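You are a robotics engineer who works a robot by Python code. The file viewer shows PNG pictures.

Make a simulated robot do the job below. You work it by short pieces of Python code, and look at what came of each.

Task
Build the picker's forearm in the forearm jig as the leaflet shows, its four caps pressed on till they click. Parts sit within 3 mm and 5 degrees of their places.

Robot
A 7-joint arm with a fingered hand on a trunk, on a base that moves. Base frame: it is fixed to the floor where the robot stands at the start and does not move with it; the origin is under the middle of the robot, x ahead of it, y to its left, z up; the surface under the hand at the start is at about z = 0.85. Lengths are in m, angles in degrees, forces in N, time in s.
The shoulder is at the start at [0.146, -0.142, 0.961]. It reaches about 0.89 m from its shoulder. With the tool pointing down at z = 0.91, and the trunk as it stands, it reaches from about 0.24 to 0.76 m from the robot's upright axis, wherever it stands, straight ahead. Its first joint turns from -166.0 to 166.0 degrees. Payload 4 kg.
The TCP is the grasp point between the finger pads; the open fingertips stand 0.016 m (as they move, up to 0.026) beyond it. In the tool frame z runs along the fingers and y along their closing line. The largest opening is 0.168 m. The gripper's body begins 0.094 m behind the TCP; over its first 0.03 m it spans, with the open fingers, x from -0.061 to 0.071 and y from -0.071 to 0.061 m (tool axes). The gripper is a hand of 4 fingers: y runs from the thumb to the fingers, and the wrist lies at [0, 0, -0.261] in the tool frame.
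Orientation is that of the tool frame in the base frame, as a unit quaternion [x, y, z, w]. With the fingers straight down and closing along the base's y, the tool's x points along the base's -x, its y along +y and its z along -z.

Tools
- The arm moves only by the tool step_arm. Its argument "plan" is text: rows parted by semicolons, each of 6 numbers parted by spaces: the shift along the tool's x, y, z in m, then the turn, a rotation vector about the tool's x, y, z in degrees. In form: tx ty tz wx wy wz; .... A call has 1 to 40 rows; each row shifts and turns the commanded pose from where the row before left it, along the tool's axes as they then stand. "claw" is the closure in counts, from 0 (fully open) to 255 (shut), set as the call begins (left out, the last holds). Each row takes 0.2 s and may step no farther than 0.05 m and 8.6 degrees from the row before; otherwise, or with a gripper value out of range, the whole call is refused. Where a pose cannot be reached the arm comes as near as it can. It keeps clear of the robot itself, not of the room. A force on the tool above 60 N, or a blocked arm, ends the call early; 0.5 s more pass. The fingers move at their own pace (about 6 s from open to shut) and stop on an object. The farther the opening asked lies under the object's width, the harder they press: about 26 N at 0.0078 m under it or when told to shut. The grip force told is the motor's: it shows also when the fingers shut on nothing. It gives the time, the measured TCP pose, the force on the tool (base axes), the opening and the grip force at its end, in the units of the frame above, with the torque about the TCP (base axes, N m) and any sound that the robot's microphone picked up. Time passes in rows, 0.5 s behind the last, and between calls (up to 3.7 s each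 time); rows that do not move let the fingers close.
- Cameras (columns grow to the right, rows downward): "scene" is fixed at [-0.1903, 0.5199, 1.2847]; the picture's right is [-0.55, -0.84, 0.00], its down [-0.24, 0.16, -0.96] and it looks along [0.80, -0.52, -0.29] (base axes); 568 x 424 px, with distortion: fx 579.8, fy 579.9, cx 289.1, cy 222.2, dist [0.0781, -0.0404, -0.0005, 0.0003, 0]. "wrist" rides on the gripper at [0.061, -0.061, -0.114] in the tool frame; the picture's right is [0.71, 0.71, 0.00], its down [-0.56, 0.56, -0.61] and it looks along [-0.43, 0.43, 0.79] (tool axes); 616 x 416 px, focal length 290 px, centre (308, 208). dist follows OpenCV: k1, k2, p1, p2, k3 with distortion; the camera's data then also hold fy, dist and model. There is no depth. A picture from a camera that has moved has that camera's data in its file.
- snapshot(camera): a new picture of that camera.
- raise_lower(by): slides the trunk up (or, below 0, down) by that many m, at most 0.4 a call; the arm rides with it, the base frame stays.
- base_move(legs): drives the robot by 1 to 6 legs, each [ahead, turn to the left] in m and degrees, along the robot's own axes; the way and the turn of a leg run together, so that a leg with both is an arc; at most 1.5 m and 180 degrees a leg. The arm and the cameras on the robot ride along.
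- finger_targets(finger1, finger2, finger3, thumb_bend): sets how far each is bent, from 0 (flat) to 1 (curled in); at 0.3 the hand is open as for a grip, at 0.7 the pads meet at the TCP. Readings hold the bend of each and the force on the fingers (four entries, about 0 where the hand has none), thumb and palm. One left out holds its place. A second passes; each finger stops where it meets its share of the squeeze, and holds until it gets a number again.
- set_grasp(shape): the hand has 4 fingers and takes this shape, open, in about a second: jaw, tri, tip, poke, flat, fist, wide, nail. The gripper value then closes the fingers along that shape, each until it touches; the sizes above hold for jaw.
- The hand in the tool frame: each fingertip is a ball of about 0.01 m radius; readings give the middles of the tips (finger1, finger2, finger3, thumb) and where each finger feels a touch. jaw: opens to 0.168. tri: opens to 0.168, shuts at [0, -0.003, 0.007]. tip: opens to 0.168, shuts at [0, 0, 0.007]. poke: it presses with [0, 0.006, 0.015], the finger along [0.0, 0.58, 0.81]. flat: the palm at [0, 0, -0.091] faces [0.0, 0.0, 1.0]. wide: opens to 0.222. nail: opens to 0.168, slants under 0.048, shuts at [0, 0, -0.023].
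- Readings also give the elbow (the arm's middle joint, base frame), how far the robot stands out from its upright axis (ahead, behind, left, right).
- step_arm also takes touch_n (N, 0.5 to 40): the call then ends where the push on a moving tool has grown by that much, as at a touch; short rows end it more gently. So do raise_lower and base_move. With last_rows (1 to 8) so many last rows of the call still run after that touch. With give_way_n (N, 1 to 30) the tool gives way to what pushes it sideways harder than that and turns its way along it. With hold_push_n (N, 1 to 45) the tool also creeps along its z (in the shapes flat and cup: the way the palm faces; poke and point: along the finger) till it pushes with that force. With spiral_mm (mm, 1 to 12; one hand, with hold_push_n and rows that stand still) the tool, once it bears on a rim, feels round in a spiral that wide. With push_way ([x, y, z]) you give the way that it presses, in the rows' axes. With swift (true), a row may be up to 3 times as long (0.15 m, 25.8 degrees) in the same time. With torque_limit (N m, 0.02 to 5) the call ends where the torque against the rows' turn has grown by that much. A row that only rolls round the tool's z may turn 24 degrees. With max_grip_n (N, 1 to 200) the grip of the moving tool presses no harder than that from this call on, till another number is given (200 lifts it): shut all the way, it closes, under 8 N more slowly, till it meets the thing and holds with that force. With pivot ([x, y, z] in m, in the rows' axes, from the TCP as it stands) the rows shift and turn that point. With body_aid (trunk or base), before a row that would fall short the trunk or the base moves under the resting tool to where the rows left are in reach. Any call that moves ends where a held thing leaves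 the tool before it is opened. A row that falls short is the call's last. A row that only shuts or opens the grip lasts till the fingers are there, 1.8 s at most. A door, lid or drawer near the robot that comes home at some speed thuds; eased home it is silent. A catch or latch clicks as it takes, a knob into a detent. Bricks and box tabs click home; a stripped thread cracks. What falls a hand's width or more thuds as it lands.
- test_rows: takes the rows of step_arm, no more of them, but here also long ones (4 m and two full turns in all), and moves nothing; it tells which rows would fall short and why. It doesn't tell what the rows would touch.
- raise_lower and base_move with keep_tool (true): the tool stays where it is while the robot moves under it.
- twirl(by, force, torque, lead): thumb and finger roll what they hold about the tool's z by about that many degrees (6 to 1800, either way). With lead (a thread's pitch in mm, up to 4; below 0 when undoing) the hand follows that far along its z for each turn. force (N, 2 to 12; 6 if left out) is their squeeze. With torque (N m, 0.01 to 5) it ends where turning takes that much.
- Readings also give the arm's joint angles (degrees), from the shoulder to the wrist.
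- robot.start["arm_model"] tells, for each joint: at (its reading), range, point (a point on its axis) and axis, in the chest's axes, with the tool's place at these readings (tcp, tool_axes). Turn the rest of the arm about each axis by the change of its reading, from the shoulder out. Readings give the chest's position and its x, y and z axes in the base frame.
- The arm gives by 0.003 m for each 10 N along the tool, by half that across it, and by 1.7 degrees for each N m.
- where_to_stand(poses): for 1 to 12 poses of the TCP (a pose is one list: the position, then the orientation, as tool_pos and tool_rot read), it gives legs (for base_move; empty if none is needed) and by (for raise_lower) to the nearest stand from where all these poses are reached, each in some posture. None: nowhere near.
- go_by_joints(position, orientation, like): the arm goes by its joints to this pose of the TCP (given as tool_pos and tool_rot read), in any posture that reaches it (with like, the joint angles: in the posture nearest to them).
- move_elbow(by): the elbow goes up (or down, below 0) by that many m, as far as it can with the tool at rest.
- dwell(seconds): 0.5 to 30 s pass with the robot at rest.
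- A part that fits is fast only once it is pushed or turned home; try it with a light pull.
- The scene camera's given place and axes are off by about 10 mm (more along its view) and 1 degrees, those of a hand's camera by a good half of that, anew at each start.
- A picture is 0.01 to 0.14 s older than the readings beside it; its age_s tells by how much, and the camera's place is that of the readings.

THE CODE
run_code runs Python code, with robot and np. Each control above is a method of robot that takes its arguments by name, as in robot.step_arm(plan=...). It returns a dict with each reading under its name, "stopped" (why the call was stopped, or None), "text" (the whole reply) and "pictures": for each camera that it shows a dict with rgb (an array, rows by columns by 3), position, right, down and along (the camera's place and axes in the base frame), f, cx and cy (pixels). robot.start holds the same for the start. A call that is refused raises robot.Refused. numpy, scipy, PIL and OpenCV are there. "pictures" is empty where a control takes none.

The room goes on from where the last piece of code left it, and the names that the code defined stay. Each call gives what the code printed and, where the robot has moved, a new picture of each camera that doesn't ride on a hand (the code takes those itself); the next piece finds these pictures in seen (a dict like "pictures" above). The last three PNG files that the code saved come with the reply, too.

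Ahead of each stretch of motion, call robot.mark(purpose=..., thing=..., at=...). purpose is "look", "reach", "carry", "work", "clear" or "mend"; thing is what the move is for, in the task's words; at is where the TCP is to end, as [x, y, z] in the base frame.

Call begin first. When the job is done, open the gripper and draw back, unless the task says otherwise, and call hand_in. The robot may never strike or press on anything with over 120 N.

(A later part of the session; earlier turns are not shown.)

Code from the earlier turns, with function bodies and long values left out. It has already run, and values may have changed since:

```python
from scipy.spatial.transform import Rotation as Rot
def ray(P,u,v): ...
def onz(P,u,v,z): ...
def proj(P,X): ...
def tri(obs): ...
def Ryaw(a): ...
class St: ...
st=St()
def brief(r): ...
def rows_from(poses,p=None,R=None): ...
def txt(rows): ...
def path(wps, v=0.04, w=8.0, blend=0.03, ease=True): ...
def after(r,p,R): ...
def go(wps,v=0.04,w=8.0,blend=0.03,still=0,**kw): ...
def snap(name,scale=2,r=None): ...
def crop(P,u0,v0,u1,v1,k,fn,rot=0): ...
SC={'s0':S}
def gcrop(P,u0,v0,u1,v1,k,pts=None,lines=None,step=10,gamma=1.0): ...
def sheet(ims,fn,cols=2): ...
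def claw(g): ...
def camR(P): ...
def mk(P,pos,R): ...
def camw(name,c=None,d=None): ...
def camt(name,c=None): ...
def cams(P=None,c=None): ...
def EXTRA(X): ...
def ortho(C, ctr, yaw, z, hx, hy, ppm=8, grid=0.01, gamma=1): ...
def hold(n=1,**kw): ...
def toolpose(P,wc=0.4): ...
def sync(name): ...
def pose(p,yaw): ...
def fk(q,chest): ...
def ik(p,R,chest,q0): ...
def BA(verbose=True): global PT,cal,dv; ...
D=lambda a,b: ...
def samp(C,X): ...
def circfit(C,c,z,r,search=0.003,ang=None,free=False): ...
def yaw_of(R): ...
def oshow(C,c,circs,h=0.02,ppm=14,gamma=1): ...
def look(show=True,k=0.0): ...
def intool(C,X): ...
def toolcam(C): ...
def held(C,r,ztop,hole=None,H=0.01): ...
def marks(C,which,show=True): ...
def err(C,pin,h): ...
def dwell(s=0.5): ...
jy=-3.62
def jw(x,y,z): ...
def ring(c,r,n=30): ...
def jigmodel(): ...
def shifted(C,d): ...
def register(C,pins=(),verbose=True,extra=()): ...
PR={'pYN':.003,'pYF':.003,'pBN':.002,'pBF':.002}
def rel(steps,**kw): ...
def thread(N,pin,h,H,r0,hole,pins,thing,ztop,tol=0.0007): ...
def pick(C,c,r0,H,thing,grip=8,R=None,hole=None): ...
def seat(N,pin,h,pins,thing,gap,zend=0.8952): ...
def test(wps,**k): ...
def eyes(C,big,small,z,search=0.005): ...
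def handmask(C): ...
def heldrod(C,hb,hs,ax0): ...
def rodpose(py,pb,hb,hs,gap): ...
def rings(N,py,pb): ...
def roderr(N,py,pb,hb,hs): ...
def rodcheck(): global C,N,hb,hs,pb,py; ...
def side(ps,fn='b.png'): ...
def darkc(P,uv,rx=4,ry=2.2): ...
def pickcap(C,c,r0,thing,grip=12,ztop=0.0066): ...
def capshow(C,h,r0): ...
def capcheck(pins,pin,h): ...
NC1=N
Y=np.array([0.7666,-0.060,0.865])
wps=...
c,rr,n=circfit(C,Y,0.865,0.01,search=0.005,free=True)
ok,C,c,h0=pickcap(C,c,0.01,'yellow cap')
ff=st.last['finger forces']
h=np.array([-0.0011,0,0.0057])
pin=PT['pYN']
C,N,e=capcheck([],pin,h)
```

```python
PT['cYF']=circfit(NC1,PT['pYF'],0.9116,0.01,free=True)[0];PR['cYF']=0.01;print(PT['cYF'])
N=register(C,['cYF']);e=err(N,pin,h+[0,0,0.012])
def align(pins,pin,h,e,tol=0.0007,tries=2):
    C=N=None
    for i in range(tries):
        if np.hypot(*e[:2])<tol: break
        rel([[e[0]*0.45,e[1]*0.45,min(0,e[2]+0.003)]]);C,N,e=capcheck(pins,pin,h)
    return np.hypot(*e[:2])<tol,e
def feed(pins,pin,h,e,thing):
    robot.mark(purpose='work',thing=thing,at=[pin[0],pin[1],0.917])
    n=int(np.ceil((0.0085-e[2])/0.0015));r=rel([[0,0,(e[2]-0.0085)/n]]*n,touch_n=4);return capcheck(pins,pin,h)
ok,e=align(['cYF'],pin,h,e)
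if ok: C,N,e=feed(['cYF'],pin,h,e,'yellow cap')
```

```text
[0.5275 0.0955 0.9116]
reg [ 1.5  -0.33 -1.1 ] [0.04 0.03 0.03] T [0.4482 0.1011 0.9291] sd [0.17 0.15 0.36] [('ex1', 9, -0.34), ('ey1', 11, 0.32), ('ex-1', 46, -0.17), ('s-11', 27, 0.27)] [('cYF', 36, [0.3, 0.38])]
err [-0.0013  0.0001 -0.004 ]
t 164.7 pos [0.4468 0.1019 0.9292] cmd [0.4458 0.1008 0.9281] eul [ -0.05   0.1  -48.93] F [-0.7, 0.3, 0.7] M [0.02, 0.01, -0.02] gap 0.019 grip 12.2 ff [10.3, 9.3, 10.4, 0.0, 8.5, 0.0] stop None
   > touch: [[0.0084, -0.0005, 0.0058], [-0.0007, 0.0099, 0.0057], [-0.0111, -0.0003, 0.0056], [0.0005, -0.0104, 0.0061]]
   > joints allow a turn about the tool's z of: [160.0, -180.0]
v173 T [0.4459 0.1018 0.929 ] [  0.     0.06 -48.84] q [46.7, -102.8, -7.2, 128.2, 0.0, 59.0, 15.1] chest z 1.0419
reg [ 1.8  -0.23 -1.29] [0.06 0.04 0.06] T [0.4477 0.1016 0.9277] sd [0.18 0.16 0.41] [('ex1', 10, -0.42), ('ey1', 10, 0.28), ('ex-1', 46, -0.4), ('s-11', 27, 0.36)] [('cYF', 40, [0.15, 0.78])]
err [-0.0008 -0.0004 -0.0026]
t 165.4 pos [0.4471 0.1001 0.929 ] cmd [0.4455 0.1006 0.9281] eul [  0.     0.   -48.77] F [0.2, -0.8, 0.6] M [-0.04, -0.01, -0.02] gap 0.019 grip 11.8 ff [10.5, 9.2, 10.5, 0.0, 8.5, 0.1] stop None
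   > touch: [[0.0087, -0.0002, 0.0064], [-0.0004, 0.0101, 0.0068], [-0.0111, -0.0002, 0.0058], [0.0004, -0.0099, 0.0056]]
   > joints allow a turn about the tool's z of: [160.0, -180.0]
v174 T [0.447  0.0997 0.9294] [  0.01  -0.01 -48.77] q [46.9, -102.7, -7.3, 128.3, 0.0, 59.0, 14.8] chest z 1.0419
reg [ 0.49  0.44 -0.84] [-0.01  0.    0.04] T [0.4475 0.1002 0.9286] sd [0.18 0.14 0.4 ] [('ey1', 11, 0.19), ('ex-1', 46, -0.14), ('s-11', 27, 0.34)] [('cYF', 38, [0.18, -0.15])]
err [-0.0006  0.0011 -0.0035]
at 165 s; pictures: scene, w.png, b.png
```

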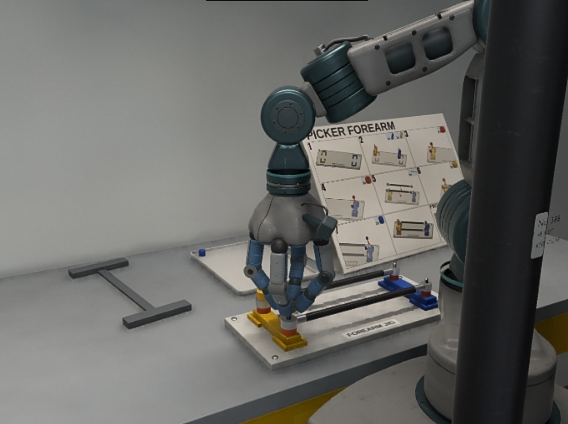

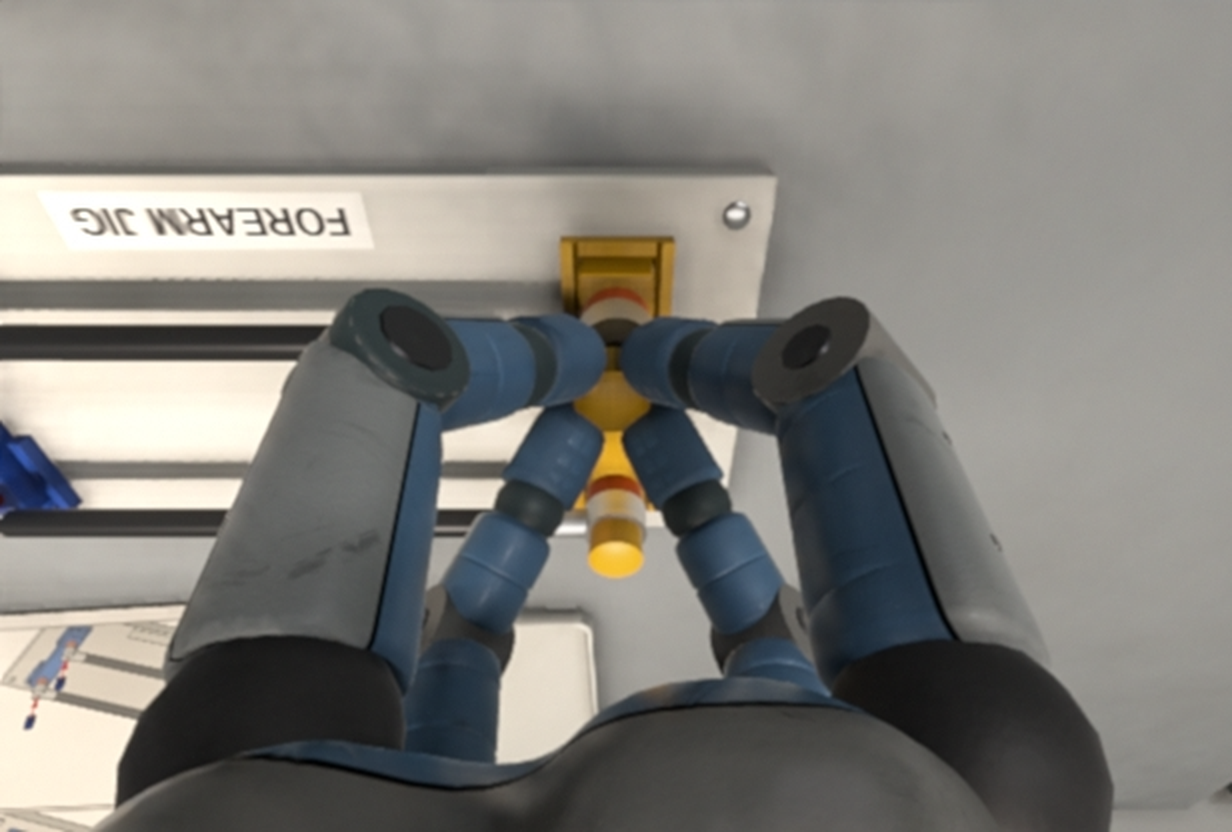

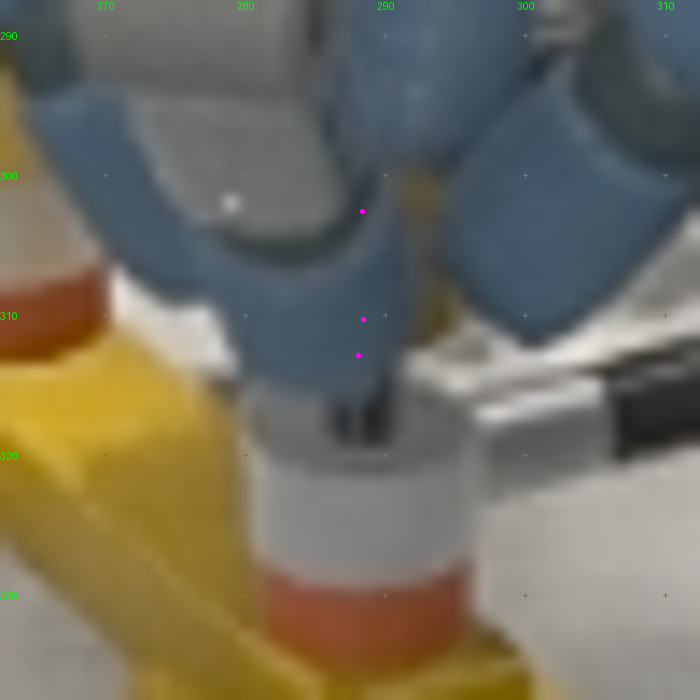

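```python
r=rel([[-0.0003,0.00015,-0.0013]]);C,N,e=capcheck(['cYF'],pin,h)
if np.hypot(*e[:2])<0.001: C,N,e=feed(['cYF'],pin,h,e,'yellow cap')
```

```text
t 166.1 pos [0.4482 0.1017 0.928 ] cmd [0.4452 0.1008 0.9268] eul [  0.     0.   -48.77] F [0.0, 0.2, 0.0] M [0.0, 0.01, -0.02] gap 0.0191 grip 12.2 ff [10.9, 9.2, 11.4, 0.0, 8.5, 0.0] stop None
   > touch: [[0.01, 0.0, 0.0056], [-0.0001, 0.0102, 0.0055], [-0.0107, -0.0001, 0.006], [-0.0003, -0.0105, 0.0057]]
   > joints allow a turn about the tool's z of: [160.0, -180.0]
v175 T [0.4476 0.1011 0.9273] [  0.06  -0.05 -48.83] q [46.8, -102.6, -7.1, 128.3, 0.0, 58.8, 14.8] chest z 1.0419
reg [ 0.56 -0.37 -1.16] [0.06 0.05 0.04] T [0.4481 0.1007 0.9262] sd [0.17 0.16 0.41] [('ex1', 7, -0.47), ('ey1', 11, 0.19), ('ex-1', 46, -0.33), ('s-11', 27, 0.38)] [('cYF', 40, [0.06, 0.88])]
err [-0.0013  0.0005 -0.0011]
at 166 s; pictures: scene, w.png, b.png
```

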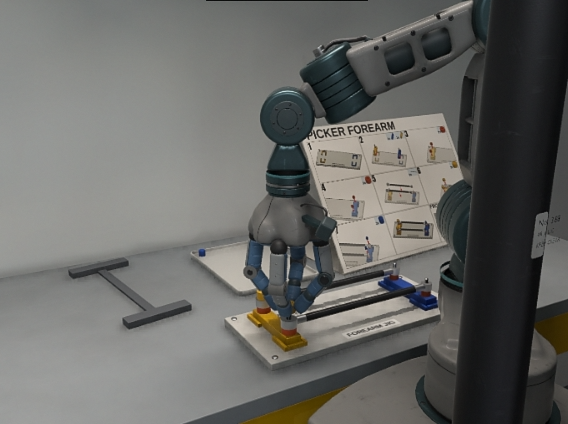

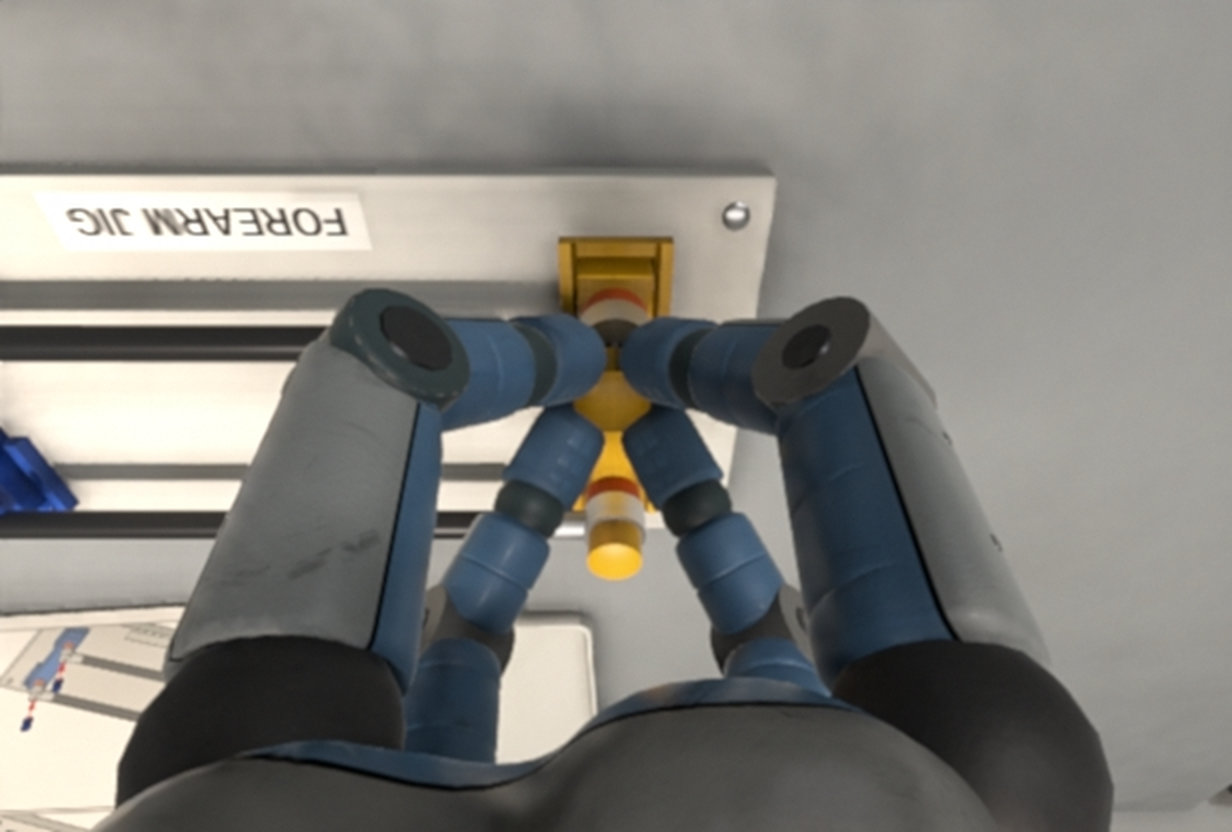

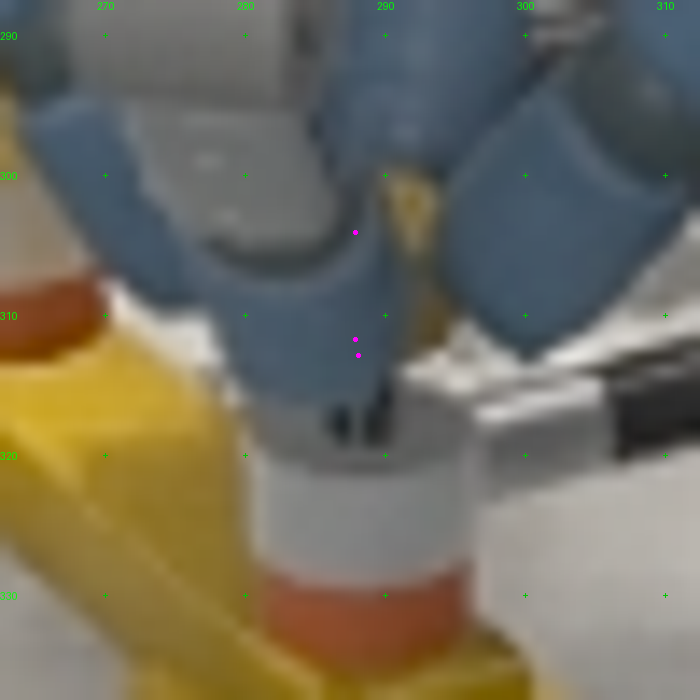

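```python
JMall=jigmodel();JM=[m for m in JMall if m[0]!='ex1']
for nme in ('v171','v172','v173','v174','v175'):
    Q=camw(nme);Q['name']=nme;N=register(Q,['cYF']);e=err(N,pin,h+[0,0,0.012])
    if nme=='v171': print(circfit(N,pin,0.8994,0.012,free=True))
sheet([capshow(C,h,0.01),oshow(N,pin-[0,0,0.012],[(pin-[0,0,0.008],0.012),(pin-[0,0,0.02],0.012),(pin-[0,0,0.03],0.011)],gamma=0.7)],'a.png',2)
```

```text
reg [ 0.86 -0.56 -0.54] [-0.01  0.01  0.02] T [0.446  0.1002 0.9533] sd [0.17 0.17 0.31] [('ey1', 12, 0.18), ('s1-1', 13, -0.16), ('ex-1', 51, -0.26), ('s-11', 27, 0.23)] [('cYF', 39, [0.37, -0.02])]
err [ 0.0009  0.001  -0.0282]
(array([0.4472, 0.1006, 0.8994]), np.float64(0.011756857066658579), 35)
reg [ 1.29 -0.36 -0.54] [-0.02 -0.    0.06] T [0.448  0.1011 0.9296] sd [0.18 0.15 0.4 ] [('ey1', 11, 0.25), ('ex-1', 46, -0.08), ('s-11', 27, 0.31)] [('cYF', 36, [0.31, -0.11])]
err [-0.0011  0.0002 -0.0045]
reg [ 1.45 -0.29 -0.33] [-0.02 -0.    0.13] T [0.4473 0.1015 0.9286] sd [0.18 0.14 0.39] [('ey1', 10, 0.21), ('ex-1', 46, -0.23), ('s-11', 27, 0.35)] [('cYF', 40, [0.18, -0.06])]
err [-0.0004 -0.0003 -0.0036]
reg [ 0.49  0.44 -0.84] [-0.01  0.    0.04] T [0.4475 0.1002 0.9286] sd [0.18 0.14 0.4 ] [('ey1', 11, 0.17), ('ex-1', 47, -0.13), ('s-11', 27, 0.35)] [('cYF', 38, [0.18, -0.15])]
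err [-0.0006  0.0011 -0.0035]
reg [ 0.2  -0.46 -0.15] [-0.02  0.    0.09] T [0.4478 0.1006 0.9272] sd [0.18 0.14 0.38] [('ey1', 11, 0.11), ('ex-1', 46, -0.16), ('s-11', 27, 0.36)] [('cYF', 40, [0.14, -0.03])]
err [-0.0009  0.0006 -0.0021]
at 166 s; pictures: a.png
```

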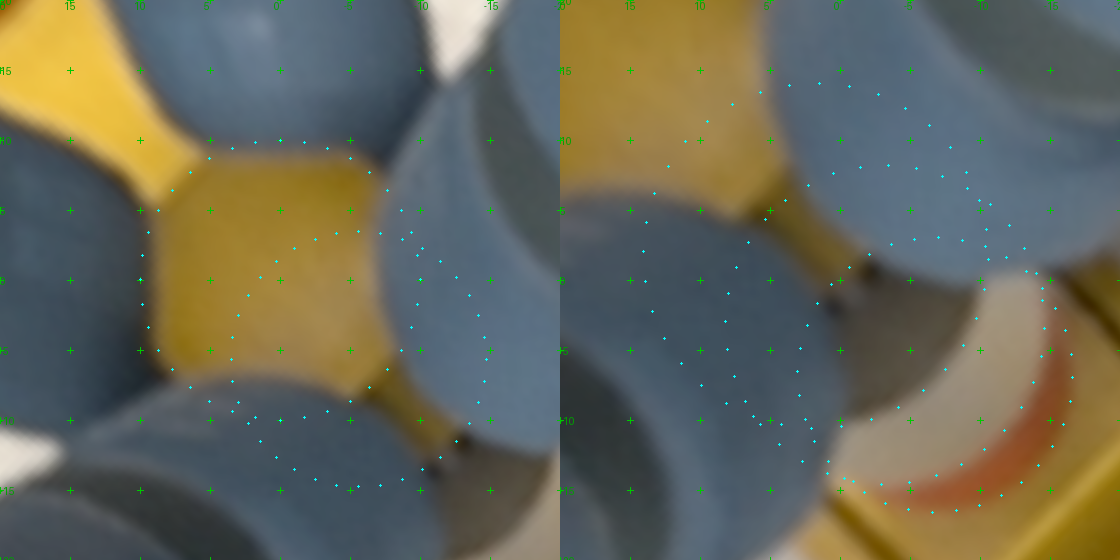

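```python
robot.mark(purpose='work',thing='yellow cap',at=[pin[0],pin[1],0.917])
st.p=N['T'][0].copy()
r=rel([[-0.0007,0.0003,-0.0004]]+[[0,0,-0.0014]]*7,touch_n=3.5)
C,N,e=capcheck(['cYF'],pin,h)
```

```text
t 168.2 pos [0.4448 0.1013 0.919 ] cmd [0.4471 0.1009 0.917 ] eul [  0.     0.   -48.77] F [1.0, 0.9, 2.7] M [-0.01, 0.0, -0.02] gap 0.0194 grip 12.1 ff [11.1, 9.6, 11.7, 0.1, 9.0, 0.0] stop None
   > touch: [[0.0085, 0.0001, 0.0064], [0.0, 0.0097, 0.0058], [-0.011, 0.001, 0.0063], [-0.0006, -0.0107, 0.0052]]
   > joints allow a turn about the tool's z of: [160.0, -180.0]
v176 T [0.4446 0.1015 0.9181] [  0.05   0.02 -48.78] q [46.7, -102.9, -6.4, 129.7, 0.0, 56.7, 15.3] chest z 1.042
reg [ 1.24 -0.14  0.24] [-0.03 -0.    0.12] T [0.4459 0.1014 0.9184] sd [0.18 0.14 0.36] [('ey1', 10, 0.16), ('ex-1', 45, -0.27), ('s-11', 27, 0.32)] [('cYF', 34, [0.22, 0.04])]
err [ 0.001  -0.0001  0.0067]
at 168 s; pictures: scene, w.png, b.png
```

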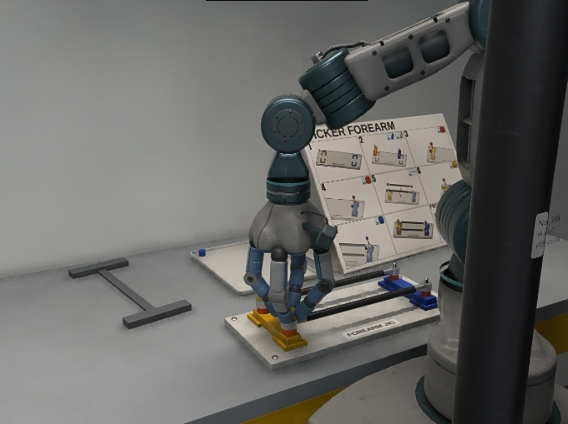

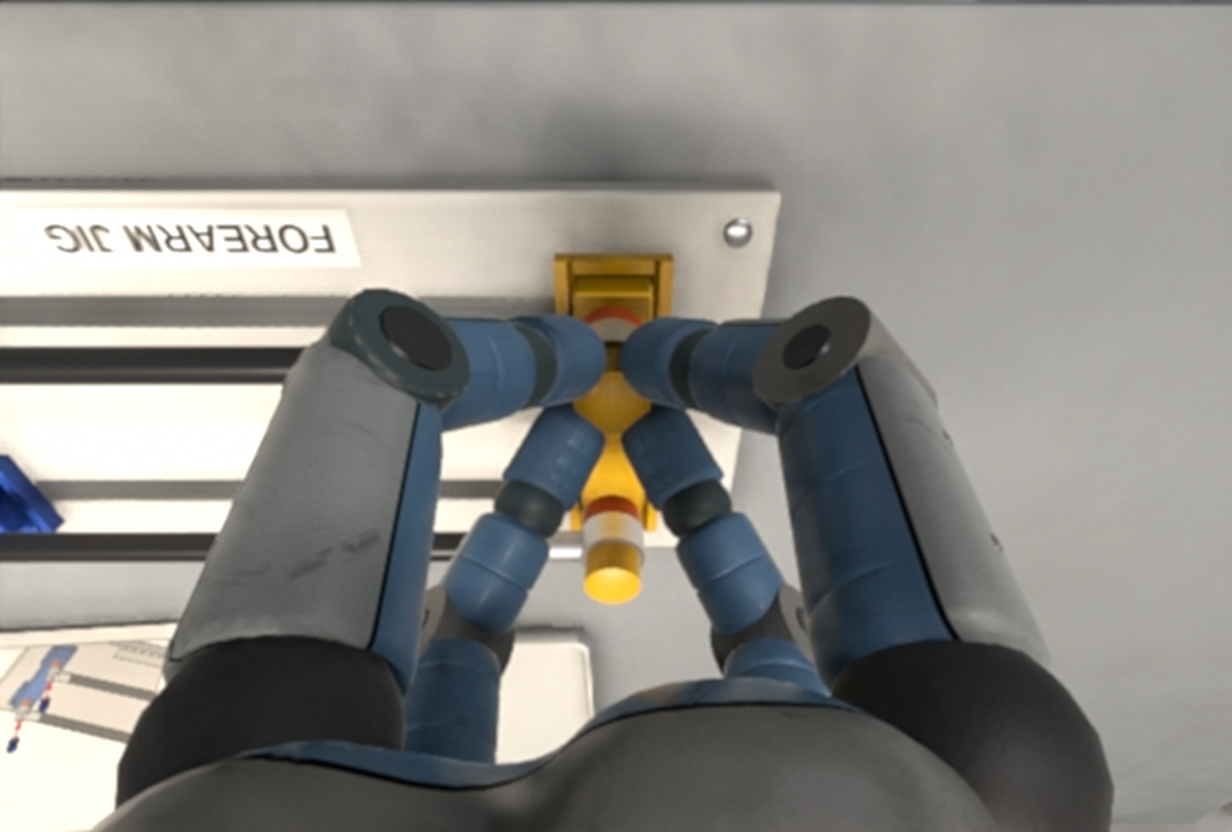

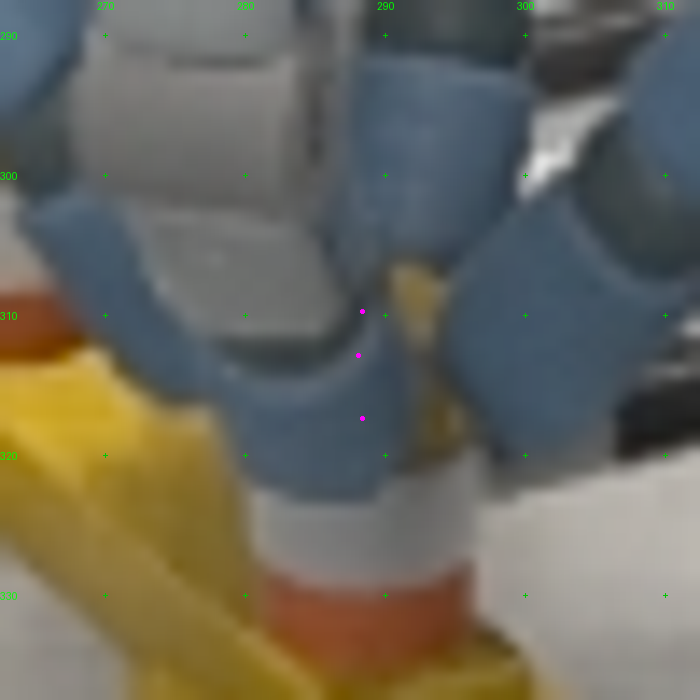

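```python
r=rel([[0.0001,0,-0.00125]]+[[0,0,-0.00125]]*3+[[0,0,0]]*2)
if 'heard' in r:
    Sa=robot.snapshot(camera='scene')['pictures']['scene'];Ca=look(0)
    r=rel([[0,0,0.004],[0,0,0.0028],[0,0,0],[0,0,0]])
    C=look(0);Sb=robot.snapshot(camera='scene')['pictures']['scene']
    sheet([gcrop(Sa,250,295,320,355,10,gamma=0.7),gcrop(Sb,250,295,320,355,10,gamma=0.7),gcrop(Ca,273,125,343,185,10,gamma=0.7),gcrop(C,273,125,343,185,10,gamma=0.7)],'a.png')
B2=np.array([0.868,0.042,0.865]);B1=PT['bcap'].copy()
sheet([ortho(camw(n),B2,jy,0.860,0.045,0.045,6,gamma=0.8) for n in ('w18','v101','v130','v159')]+[ortho(cams(SC['s11']),B2,jy,0.860,0.045,0.045,6,gamma=0.8),ortho(camw('v143'),B2,jy,0.860,0.045,0.045,6,gamma=0.8)],'b.png',3)
sheet([ortho(camw(n),B1,jy,0.860,0.045,0.045,6,gamma=0.8) for n in ('w18','v101','v104','v122','v146')]+[ortho(cams(SC['s11']),B1,jy,0.860,0.045,0.045,6,gamma=0.8)],'c.png',3)
```

```text
t 169.9 pos [0.4456 0.1015 0.9165] cmd [0.4472 0.1009 0.912 ] eul [  0.     0.   -48.93] F [-0.2, -2.0, 10.7] M [0.0, 0.03, 0.02] gap 0.0196 grip 12.3 ff [11.6, 10.1, 12.5, 0.0, 10.3, 0.0] stop None
   > mean force: [-0.45, -1.09, 10.73]
   > touch: [[0.0094, -0.0005, 0.0061], [0.0002, 0.0105, 0.0051], [-0.0112, 0.0006, 0.005], [-0.0002, -0.0103, 0.0057]]
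   > joints allow a turn about the tool's z of: [160.0, -180.0]
   > heard: snap
v177 T [0.446  0.1019 0.9166] [  0.07  -0.02 -48.82] q [46.6, -102.8, -6.1, 129.8, 0.0, 56.2, 15.2] chest z 1.0413
t 171.2 pos [0.4468 0.1026 0.9202] cmd [0.4472 0.1009 0.9188] eul [ -0.05   0.1  -48.93] F [-0.1, -0.1, -1.5] M [0.02, 0.04, -0.01] gap 0.0195 grip 11.5 ff [10.7, 8.9, 11.0, 0.0, 8.8, 0.1] stop None
   > mean force: [0.16, 0.11, -1.36]
   > touch: [[0.0089, 0.0002, 0.006], [0.0009, 0.01, 0.0056], [-0.0112, -0.0001, 0.0051], [0.0002, -0.01, 0.0058]]
   > joints allow a turn about the tool's z of: [160.0, -180.0]
v178 T [0.4459 0.1024 0.9197] [  0.02   0.05 -48.78] q [46.5, -102.5, -6.4, 129.3, -0.1, 57.0, 15.2] chest z 1.0413
at 171 s; pictures: scene, a.png, b.png, c.png
```

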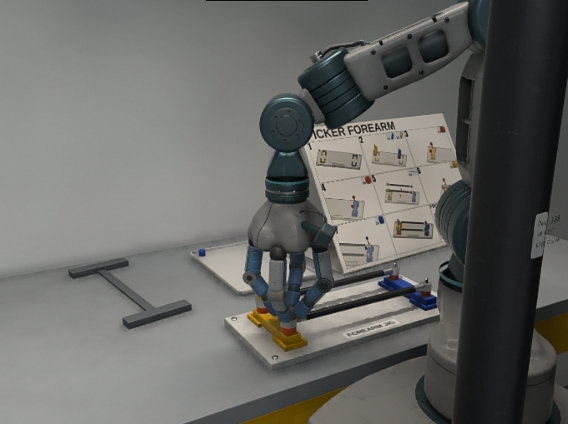

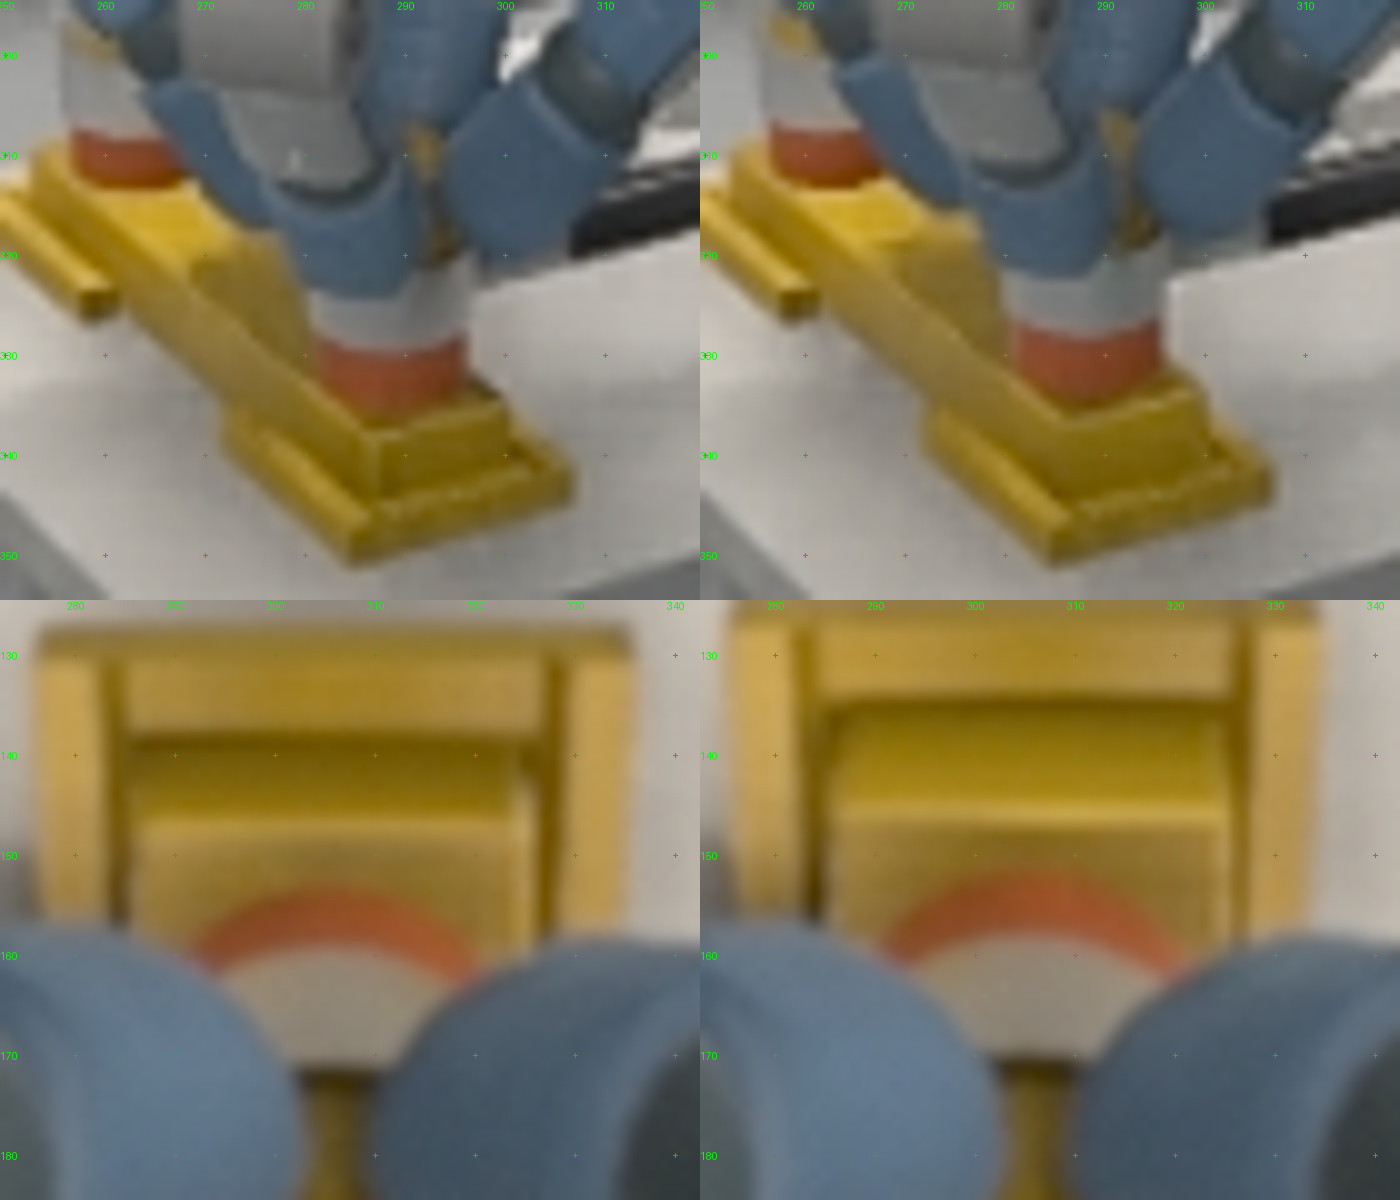

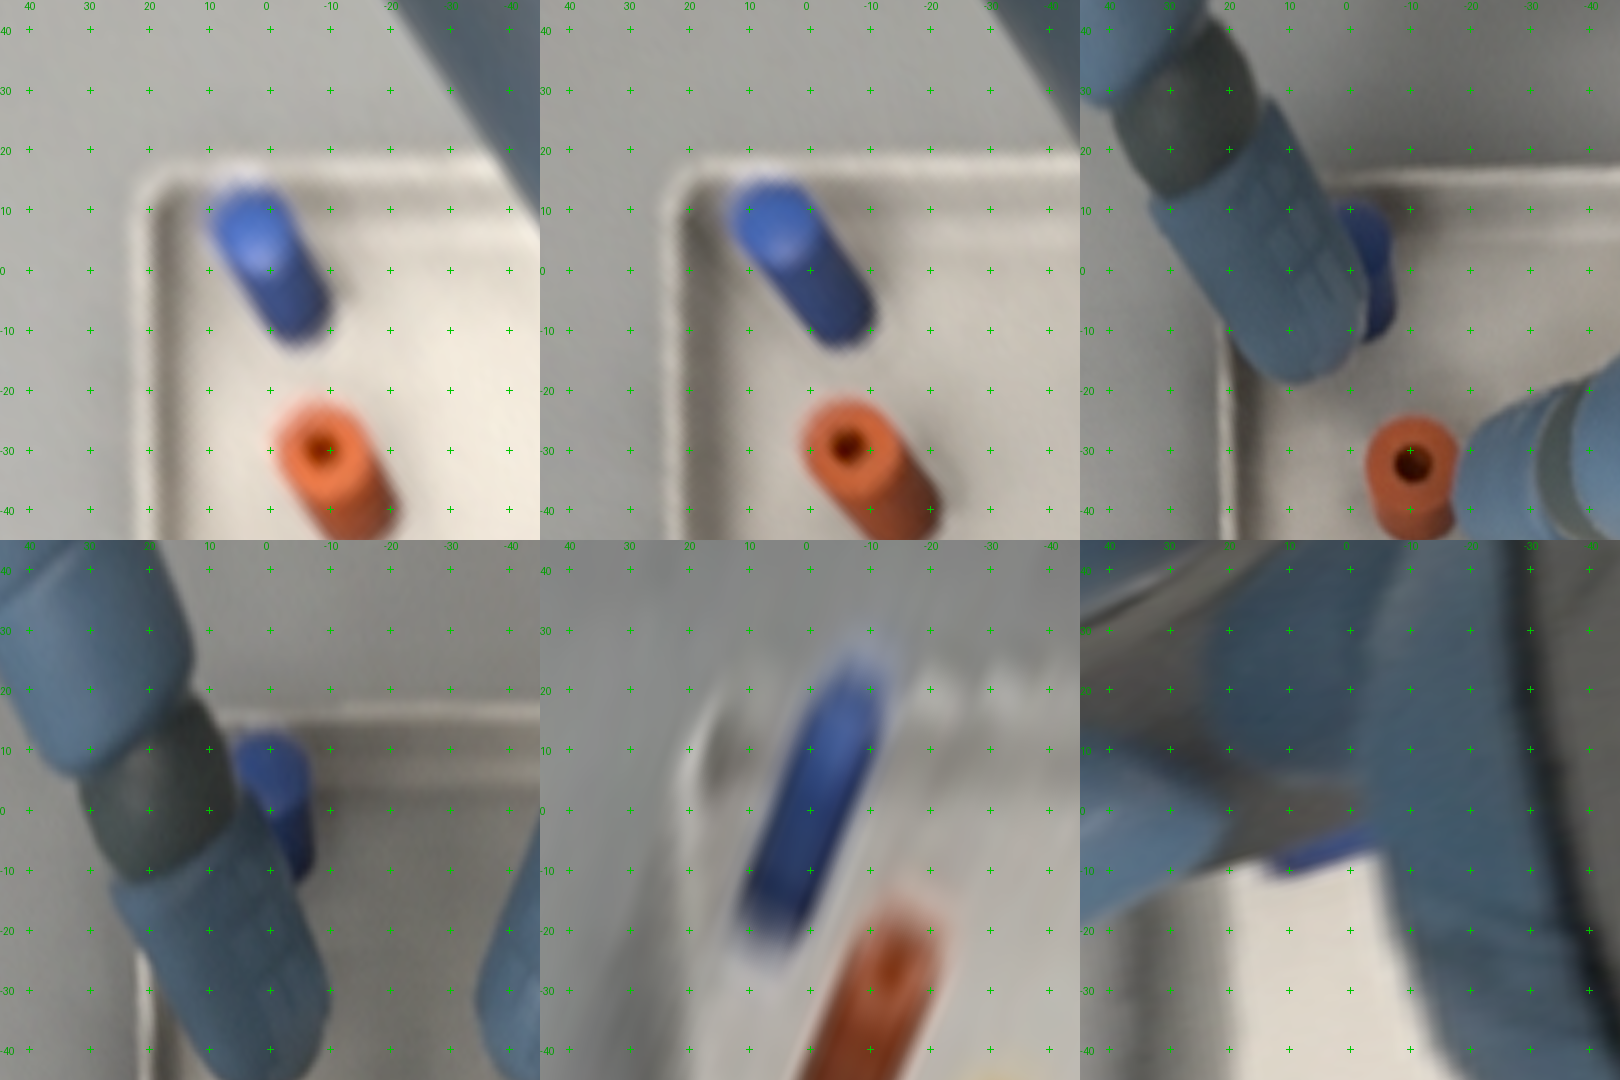

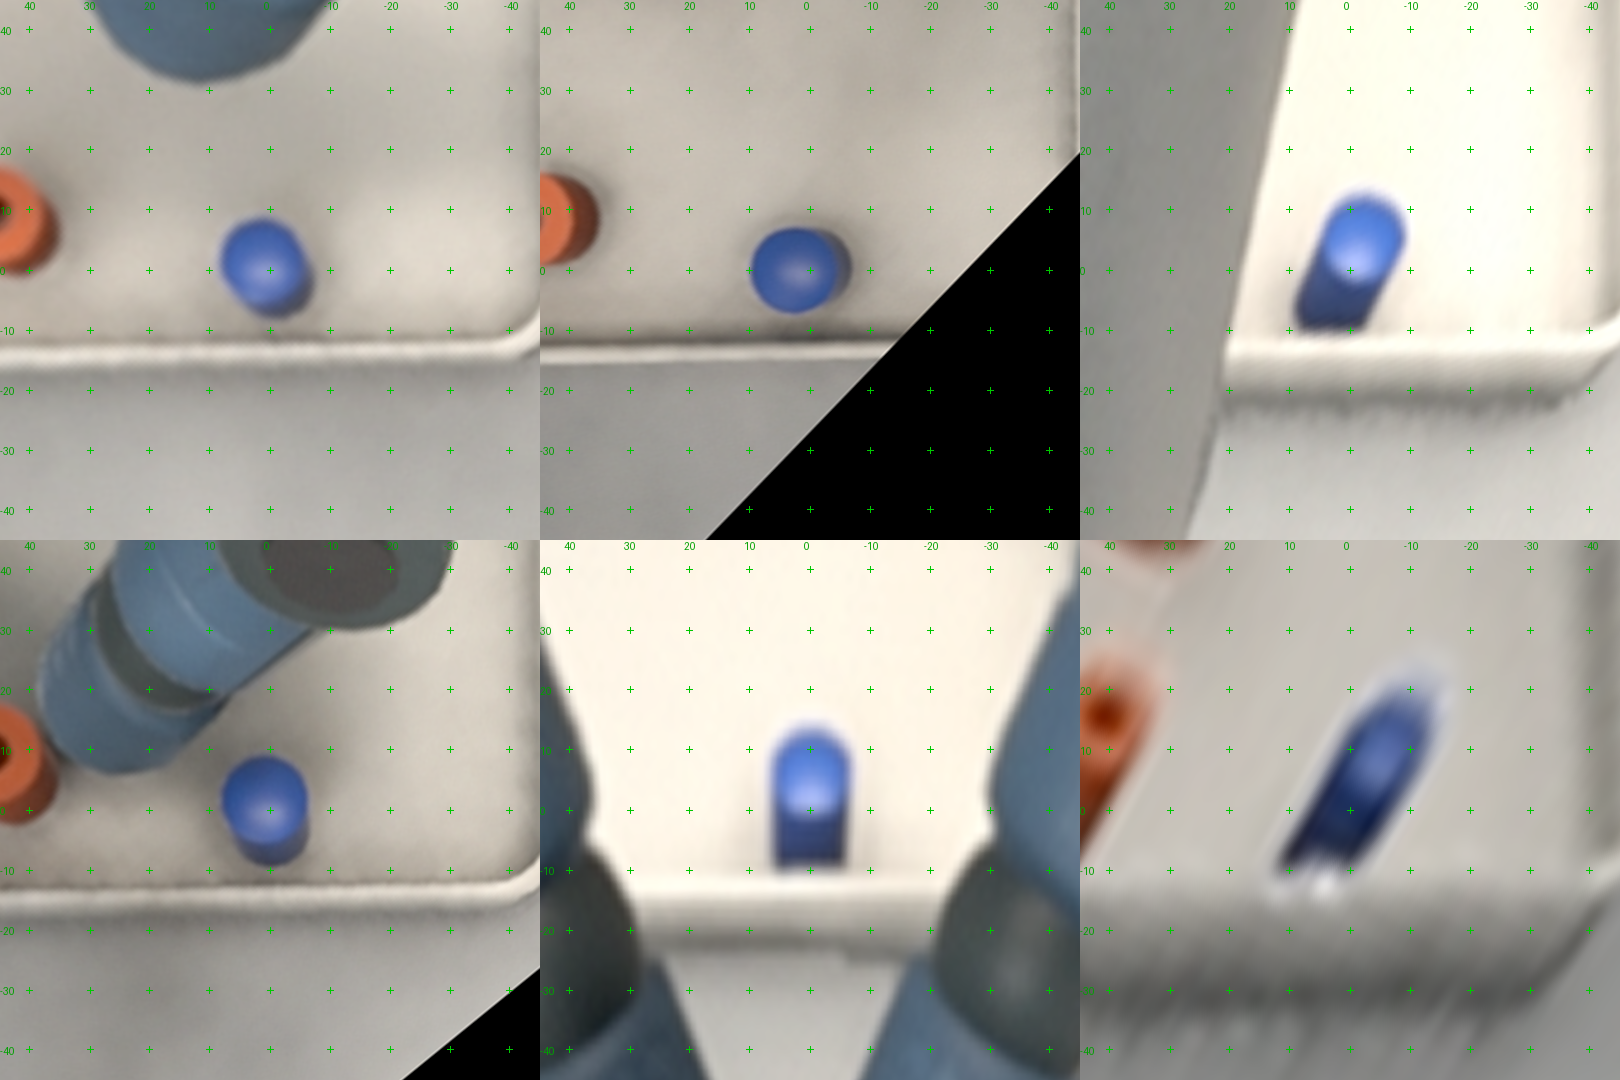

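```python
import inspect
robot.mark(purpose='clear',thing='near yellow cap',at=[0.447,0.101,0.96])
rel([[0,0,-0.002]])
hold(1,claw=claw(0.030))
r=go([(np.array([0.447,0.101,0.945]),st.R),(np.array([0.47,0.085,0.965]),st.R)],v=0.012,blend=0.012)
r=robot.set_grasp(shape='tip');st.last=r;print(r['text'])
C=look()
print(B1,B2,jy)
```

```text
t 171.9 pos [0.446  0.1021 0.9171] cmd [0.4472 0.1009 0.9168] eul [  0.     0.   -48.77] F [0.1, -0.6, 0.1] M [0.01, 0.05, 0.01] gap 0.0198 grip 11.5 ff [10.9, 9.2, 11.2, 0.0, 9.2, 0.0] stop None
   > touch: [[0.0091, -0.0001, 0.0063], [-0.0005, 0.0099, 0.0065], [-0.0106, 0.0001, 0.0048], [-0.0001, -0.01, 0.0049]]
   > joints allow a turn about the tool's z of: [160.0, -180.0]
t 173.2 pos [0.4462 0.1022 0.9172] cmd [0.4472 0.1009 0.9168] eul [  0.     0.   -48.77] F [-0.3, -0.7, -0.3] M [0.03, -0.03, -0.02] gap 0.0297 grip 0.0 ff [0.1, 0.1, 0.0, 0.0, 0.0, 0.1] stop None
   > mean force: [-0.36, -0.15, 0.15]
   > joints allow a turn about the tool's z of: [160.0, -180.0]
t 174.9 pos [0.469  0.0857 0.9672] cmd [0.47  0.085 0.965] eul [  0.06   0.15 -48.93] F [-0.5, 0.1, -0.8] M [-0.01, 0.01, -0.01] gap 0.0299 grip 0.0 ff [0.0, 0.0, 0.1, 0.1, 0.0, 0.1] stop None
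   > joints allow a turn about the tool's z of: [160.0, -180.0]
t: 175.8
tool_pos: [0.4688, 0.0856, 0.9671]
tool_rot: [0.413, 0.911, 0.0, 0.0]
ft_force: [0.8, -0.2, -0.2]
moment: [-0.02, -0.02, -0.03]
finger_gap: 0.1664
grip_force: 0.1
shape: tip
bend: [0.09, 0.31, 0.1, 0.3]
finger forces: [0.0, 0.0, 0.1, 0.0, 0.0, 0.0]
fingertips: [[0.1191, -0.0003, -0.0086], [0.0002, 0.0923, 0.0065], [-0.1181, -0.0006, -0.0083], [-0.0001, -0.0924, 0.0066]]
joint angles: [47.2, -97.3, -9.7, 122.7, 0.0, 66.9, 9.2]
elbow: [0.2907, -0.1278, 1.3044]
trunk travel left (down, up): [-0.525, 0.065]
robot x, y, heading: [0.1257, -0.0004, 0.0]
stands out: [0.439, 0.255, 0.267, 0.267]
chest position: [0.1238, 0.0003, 1.0413]
chest axes: [[1.0, 0.0038, 0.0], [-0.0038, 1.0, 0.0], [0.0, 0.0, 1.0]]
v179 T [0.4683 0.0857 0.9661] [  0.01   0.01 -48.75] q [47.2, -97.3, -9.7, 122.7, 0.0, 66.9, 9.2] chest z 1.0413
[ 0.6548 -0.0476  0.8651] [0.868 0.042 0.865] -3.62
at 176 s; pictures: scene, w.png
```

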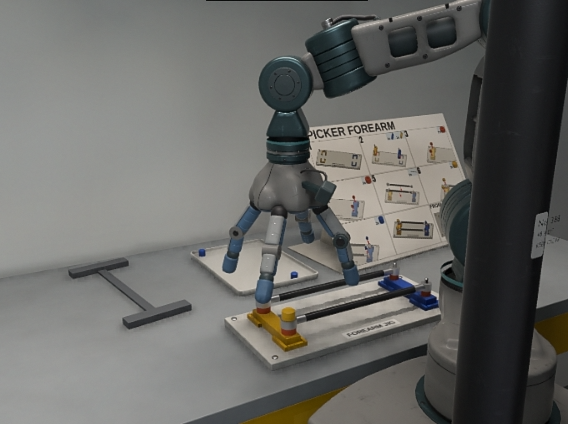

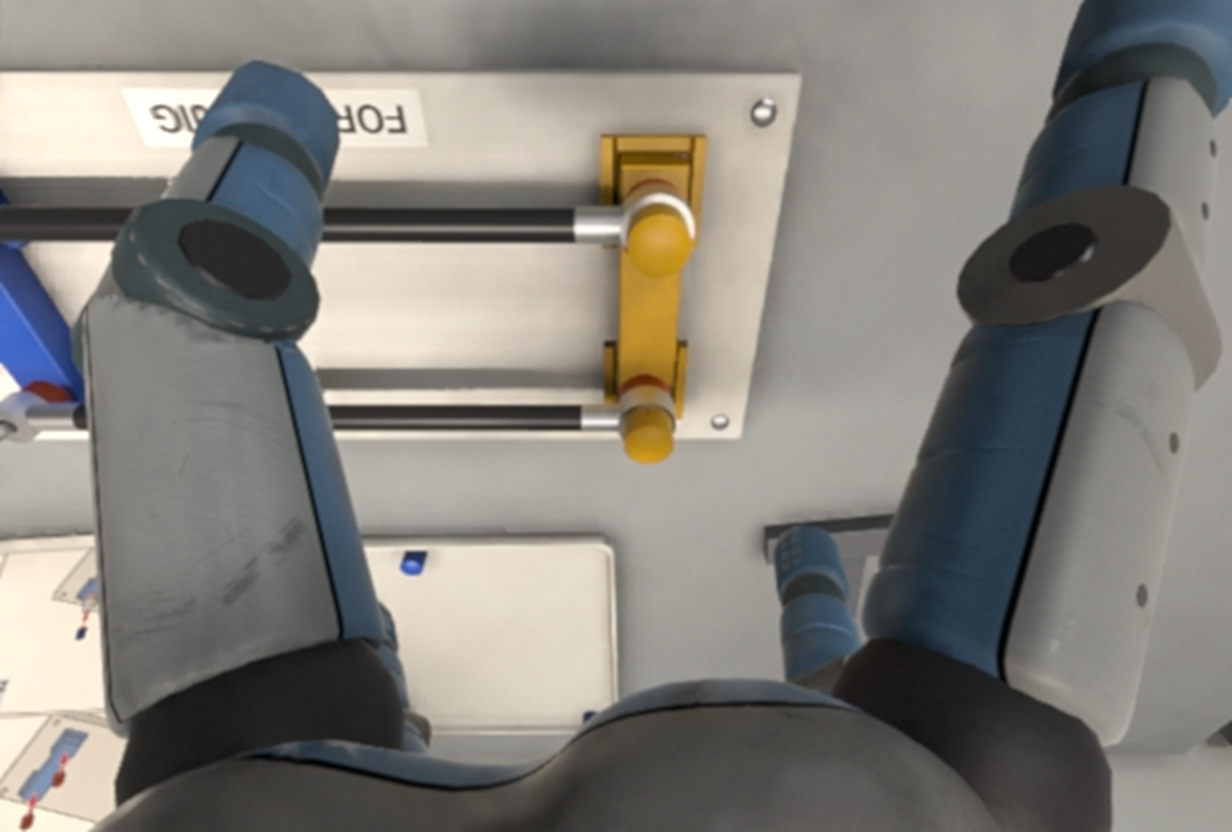

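```python
R=Ryaw(-3.6)
g=np.array([B1[0]+0.001,B1[1],0.925])
wps=[(np.array([0.62,-0.01,0.965]),Ryaw(-12)),(g,R)]
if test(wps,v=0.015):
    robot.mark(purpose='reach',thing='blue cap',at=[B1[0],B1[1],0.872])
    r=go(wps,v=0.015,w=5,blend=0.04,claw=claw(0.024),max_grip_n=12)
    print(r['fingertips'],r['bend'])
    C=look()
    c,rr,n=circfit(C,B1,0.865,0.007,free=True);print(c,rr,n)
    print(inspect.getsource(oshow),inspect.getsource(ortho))
```

```text
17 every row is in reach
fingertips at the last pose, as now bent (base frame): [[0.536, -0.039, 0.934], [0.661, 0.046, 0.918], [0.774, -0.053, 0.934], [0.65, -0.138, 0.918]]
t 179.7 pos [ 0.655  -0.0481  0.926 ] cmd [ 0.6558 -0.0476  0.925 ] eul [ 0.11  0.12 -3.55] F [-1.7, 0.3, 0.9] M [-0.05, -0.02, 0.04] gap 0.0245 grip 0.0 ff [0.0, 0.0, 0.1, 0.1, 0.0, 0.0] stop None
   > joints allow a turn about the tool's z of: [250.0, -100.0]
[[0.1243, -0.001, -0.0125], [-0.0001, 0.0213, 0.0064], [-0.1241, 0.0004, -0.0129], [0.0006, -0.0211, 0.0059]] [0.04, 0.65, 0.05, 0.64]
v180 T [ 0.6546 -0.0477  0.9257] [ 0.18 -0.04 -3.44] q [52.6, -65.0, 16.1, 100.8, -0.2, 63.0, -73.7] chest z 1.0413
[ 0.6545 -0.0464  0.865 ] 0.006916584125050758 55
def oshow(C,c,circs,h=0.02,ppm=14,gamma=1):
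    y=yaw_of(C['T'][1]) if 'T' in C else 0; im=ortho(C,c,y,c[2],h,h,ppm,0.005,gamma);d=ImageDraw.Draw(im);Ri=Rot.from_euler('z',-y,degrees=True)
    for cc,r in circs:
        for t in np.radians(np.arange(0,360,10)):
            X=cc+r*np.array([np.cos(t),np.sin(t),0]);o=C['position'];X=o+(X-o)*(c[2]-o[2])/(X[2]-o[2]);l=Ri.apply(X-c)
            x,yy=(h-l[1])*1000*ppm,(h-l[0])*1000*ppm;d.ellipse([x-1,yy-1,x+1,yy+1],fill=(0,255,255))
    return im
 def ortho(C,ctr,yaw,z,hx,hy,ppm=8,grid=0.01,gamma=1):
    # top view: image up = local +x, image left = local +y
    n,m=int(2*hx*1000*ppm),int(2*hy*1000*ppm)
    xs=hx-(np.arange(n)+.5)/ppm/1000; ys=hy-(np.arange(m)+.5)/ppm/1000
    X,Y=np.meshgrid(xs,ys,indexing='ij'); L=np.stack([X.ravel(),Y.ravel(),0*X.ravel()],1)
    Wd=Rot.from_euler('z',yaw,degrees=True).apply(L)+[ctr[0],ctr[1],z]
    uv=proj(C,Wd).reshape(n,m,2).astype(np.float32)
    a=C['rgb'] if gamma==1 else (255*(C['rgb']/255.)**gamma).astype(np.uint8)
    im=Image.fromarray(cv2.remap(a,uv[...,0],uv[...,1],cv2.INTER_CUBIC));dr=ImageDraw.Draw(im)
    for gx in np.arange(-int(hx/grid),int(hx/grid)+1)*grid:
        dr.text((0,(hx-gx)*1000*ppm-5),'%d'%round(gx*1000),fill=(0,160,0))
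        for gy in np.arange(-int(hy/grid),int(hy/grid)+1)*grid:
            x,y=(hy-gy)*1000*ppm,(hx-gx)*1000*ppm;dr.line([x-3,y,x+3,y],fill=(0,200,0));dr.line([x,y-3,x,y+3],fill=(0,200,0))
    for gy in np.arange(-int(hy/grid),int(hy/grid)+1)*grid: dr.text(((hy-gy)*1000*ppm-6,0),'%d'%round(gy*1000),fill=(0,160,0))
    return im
at 180 s; pictures: scene, w.png
```

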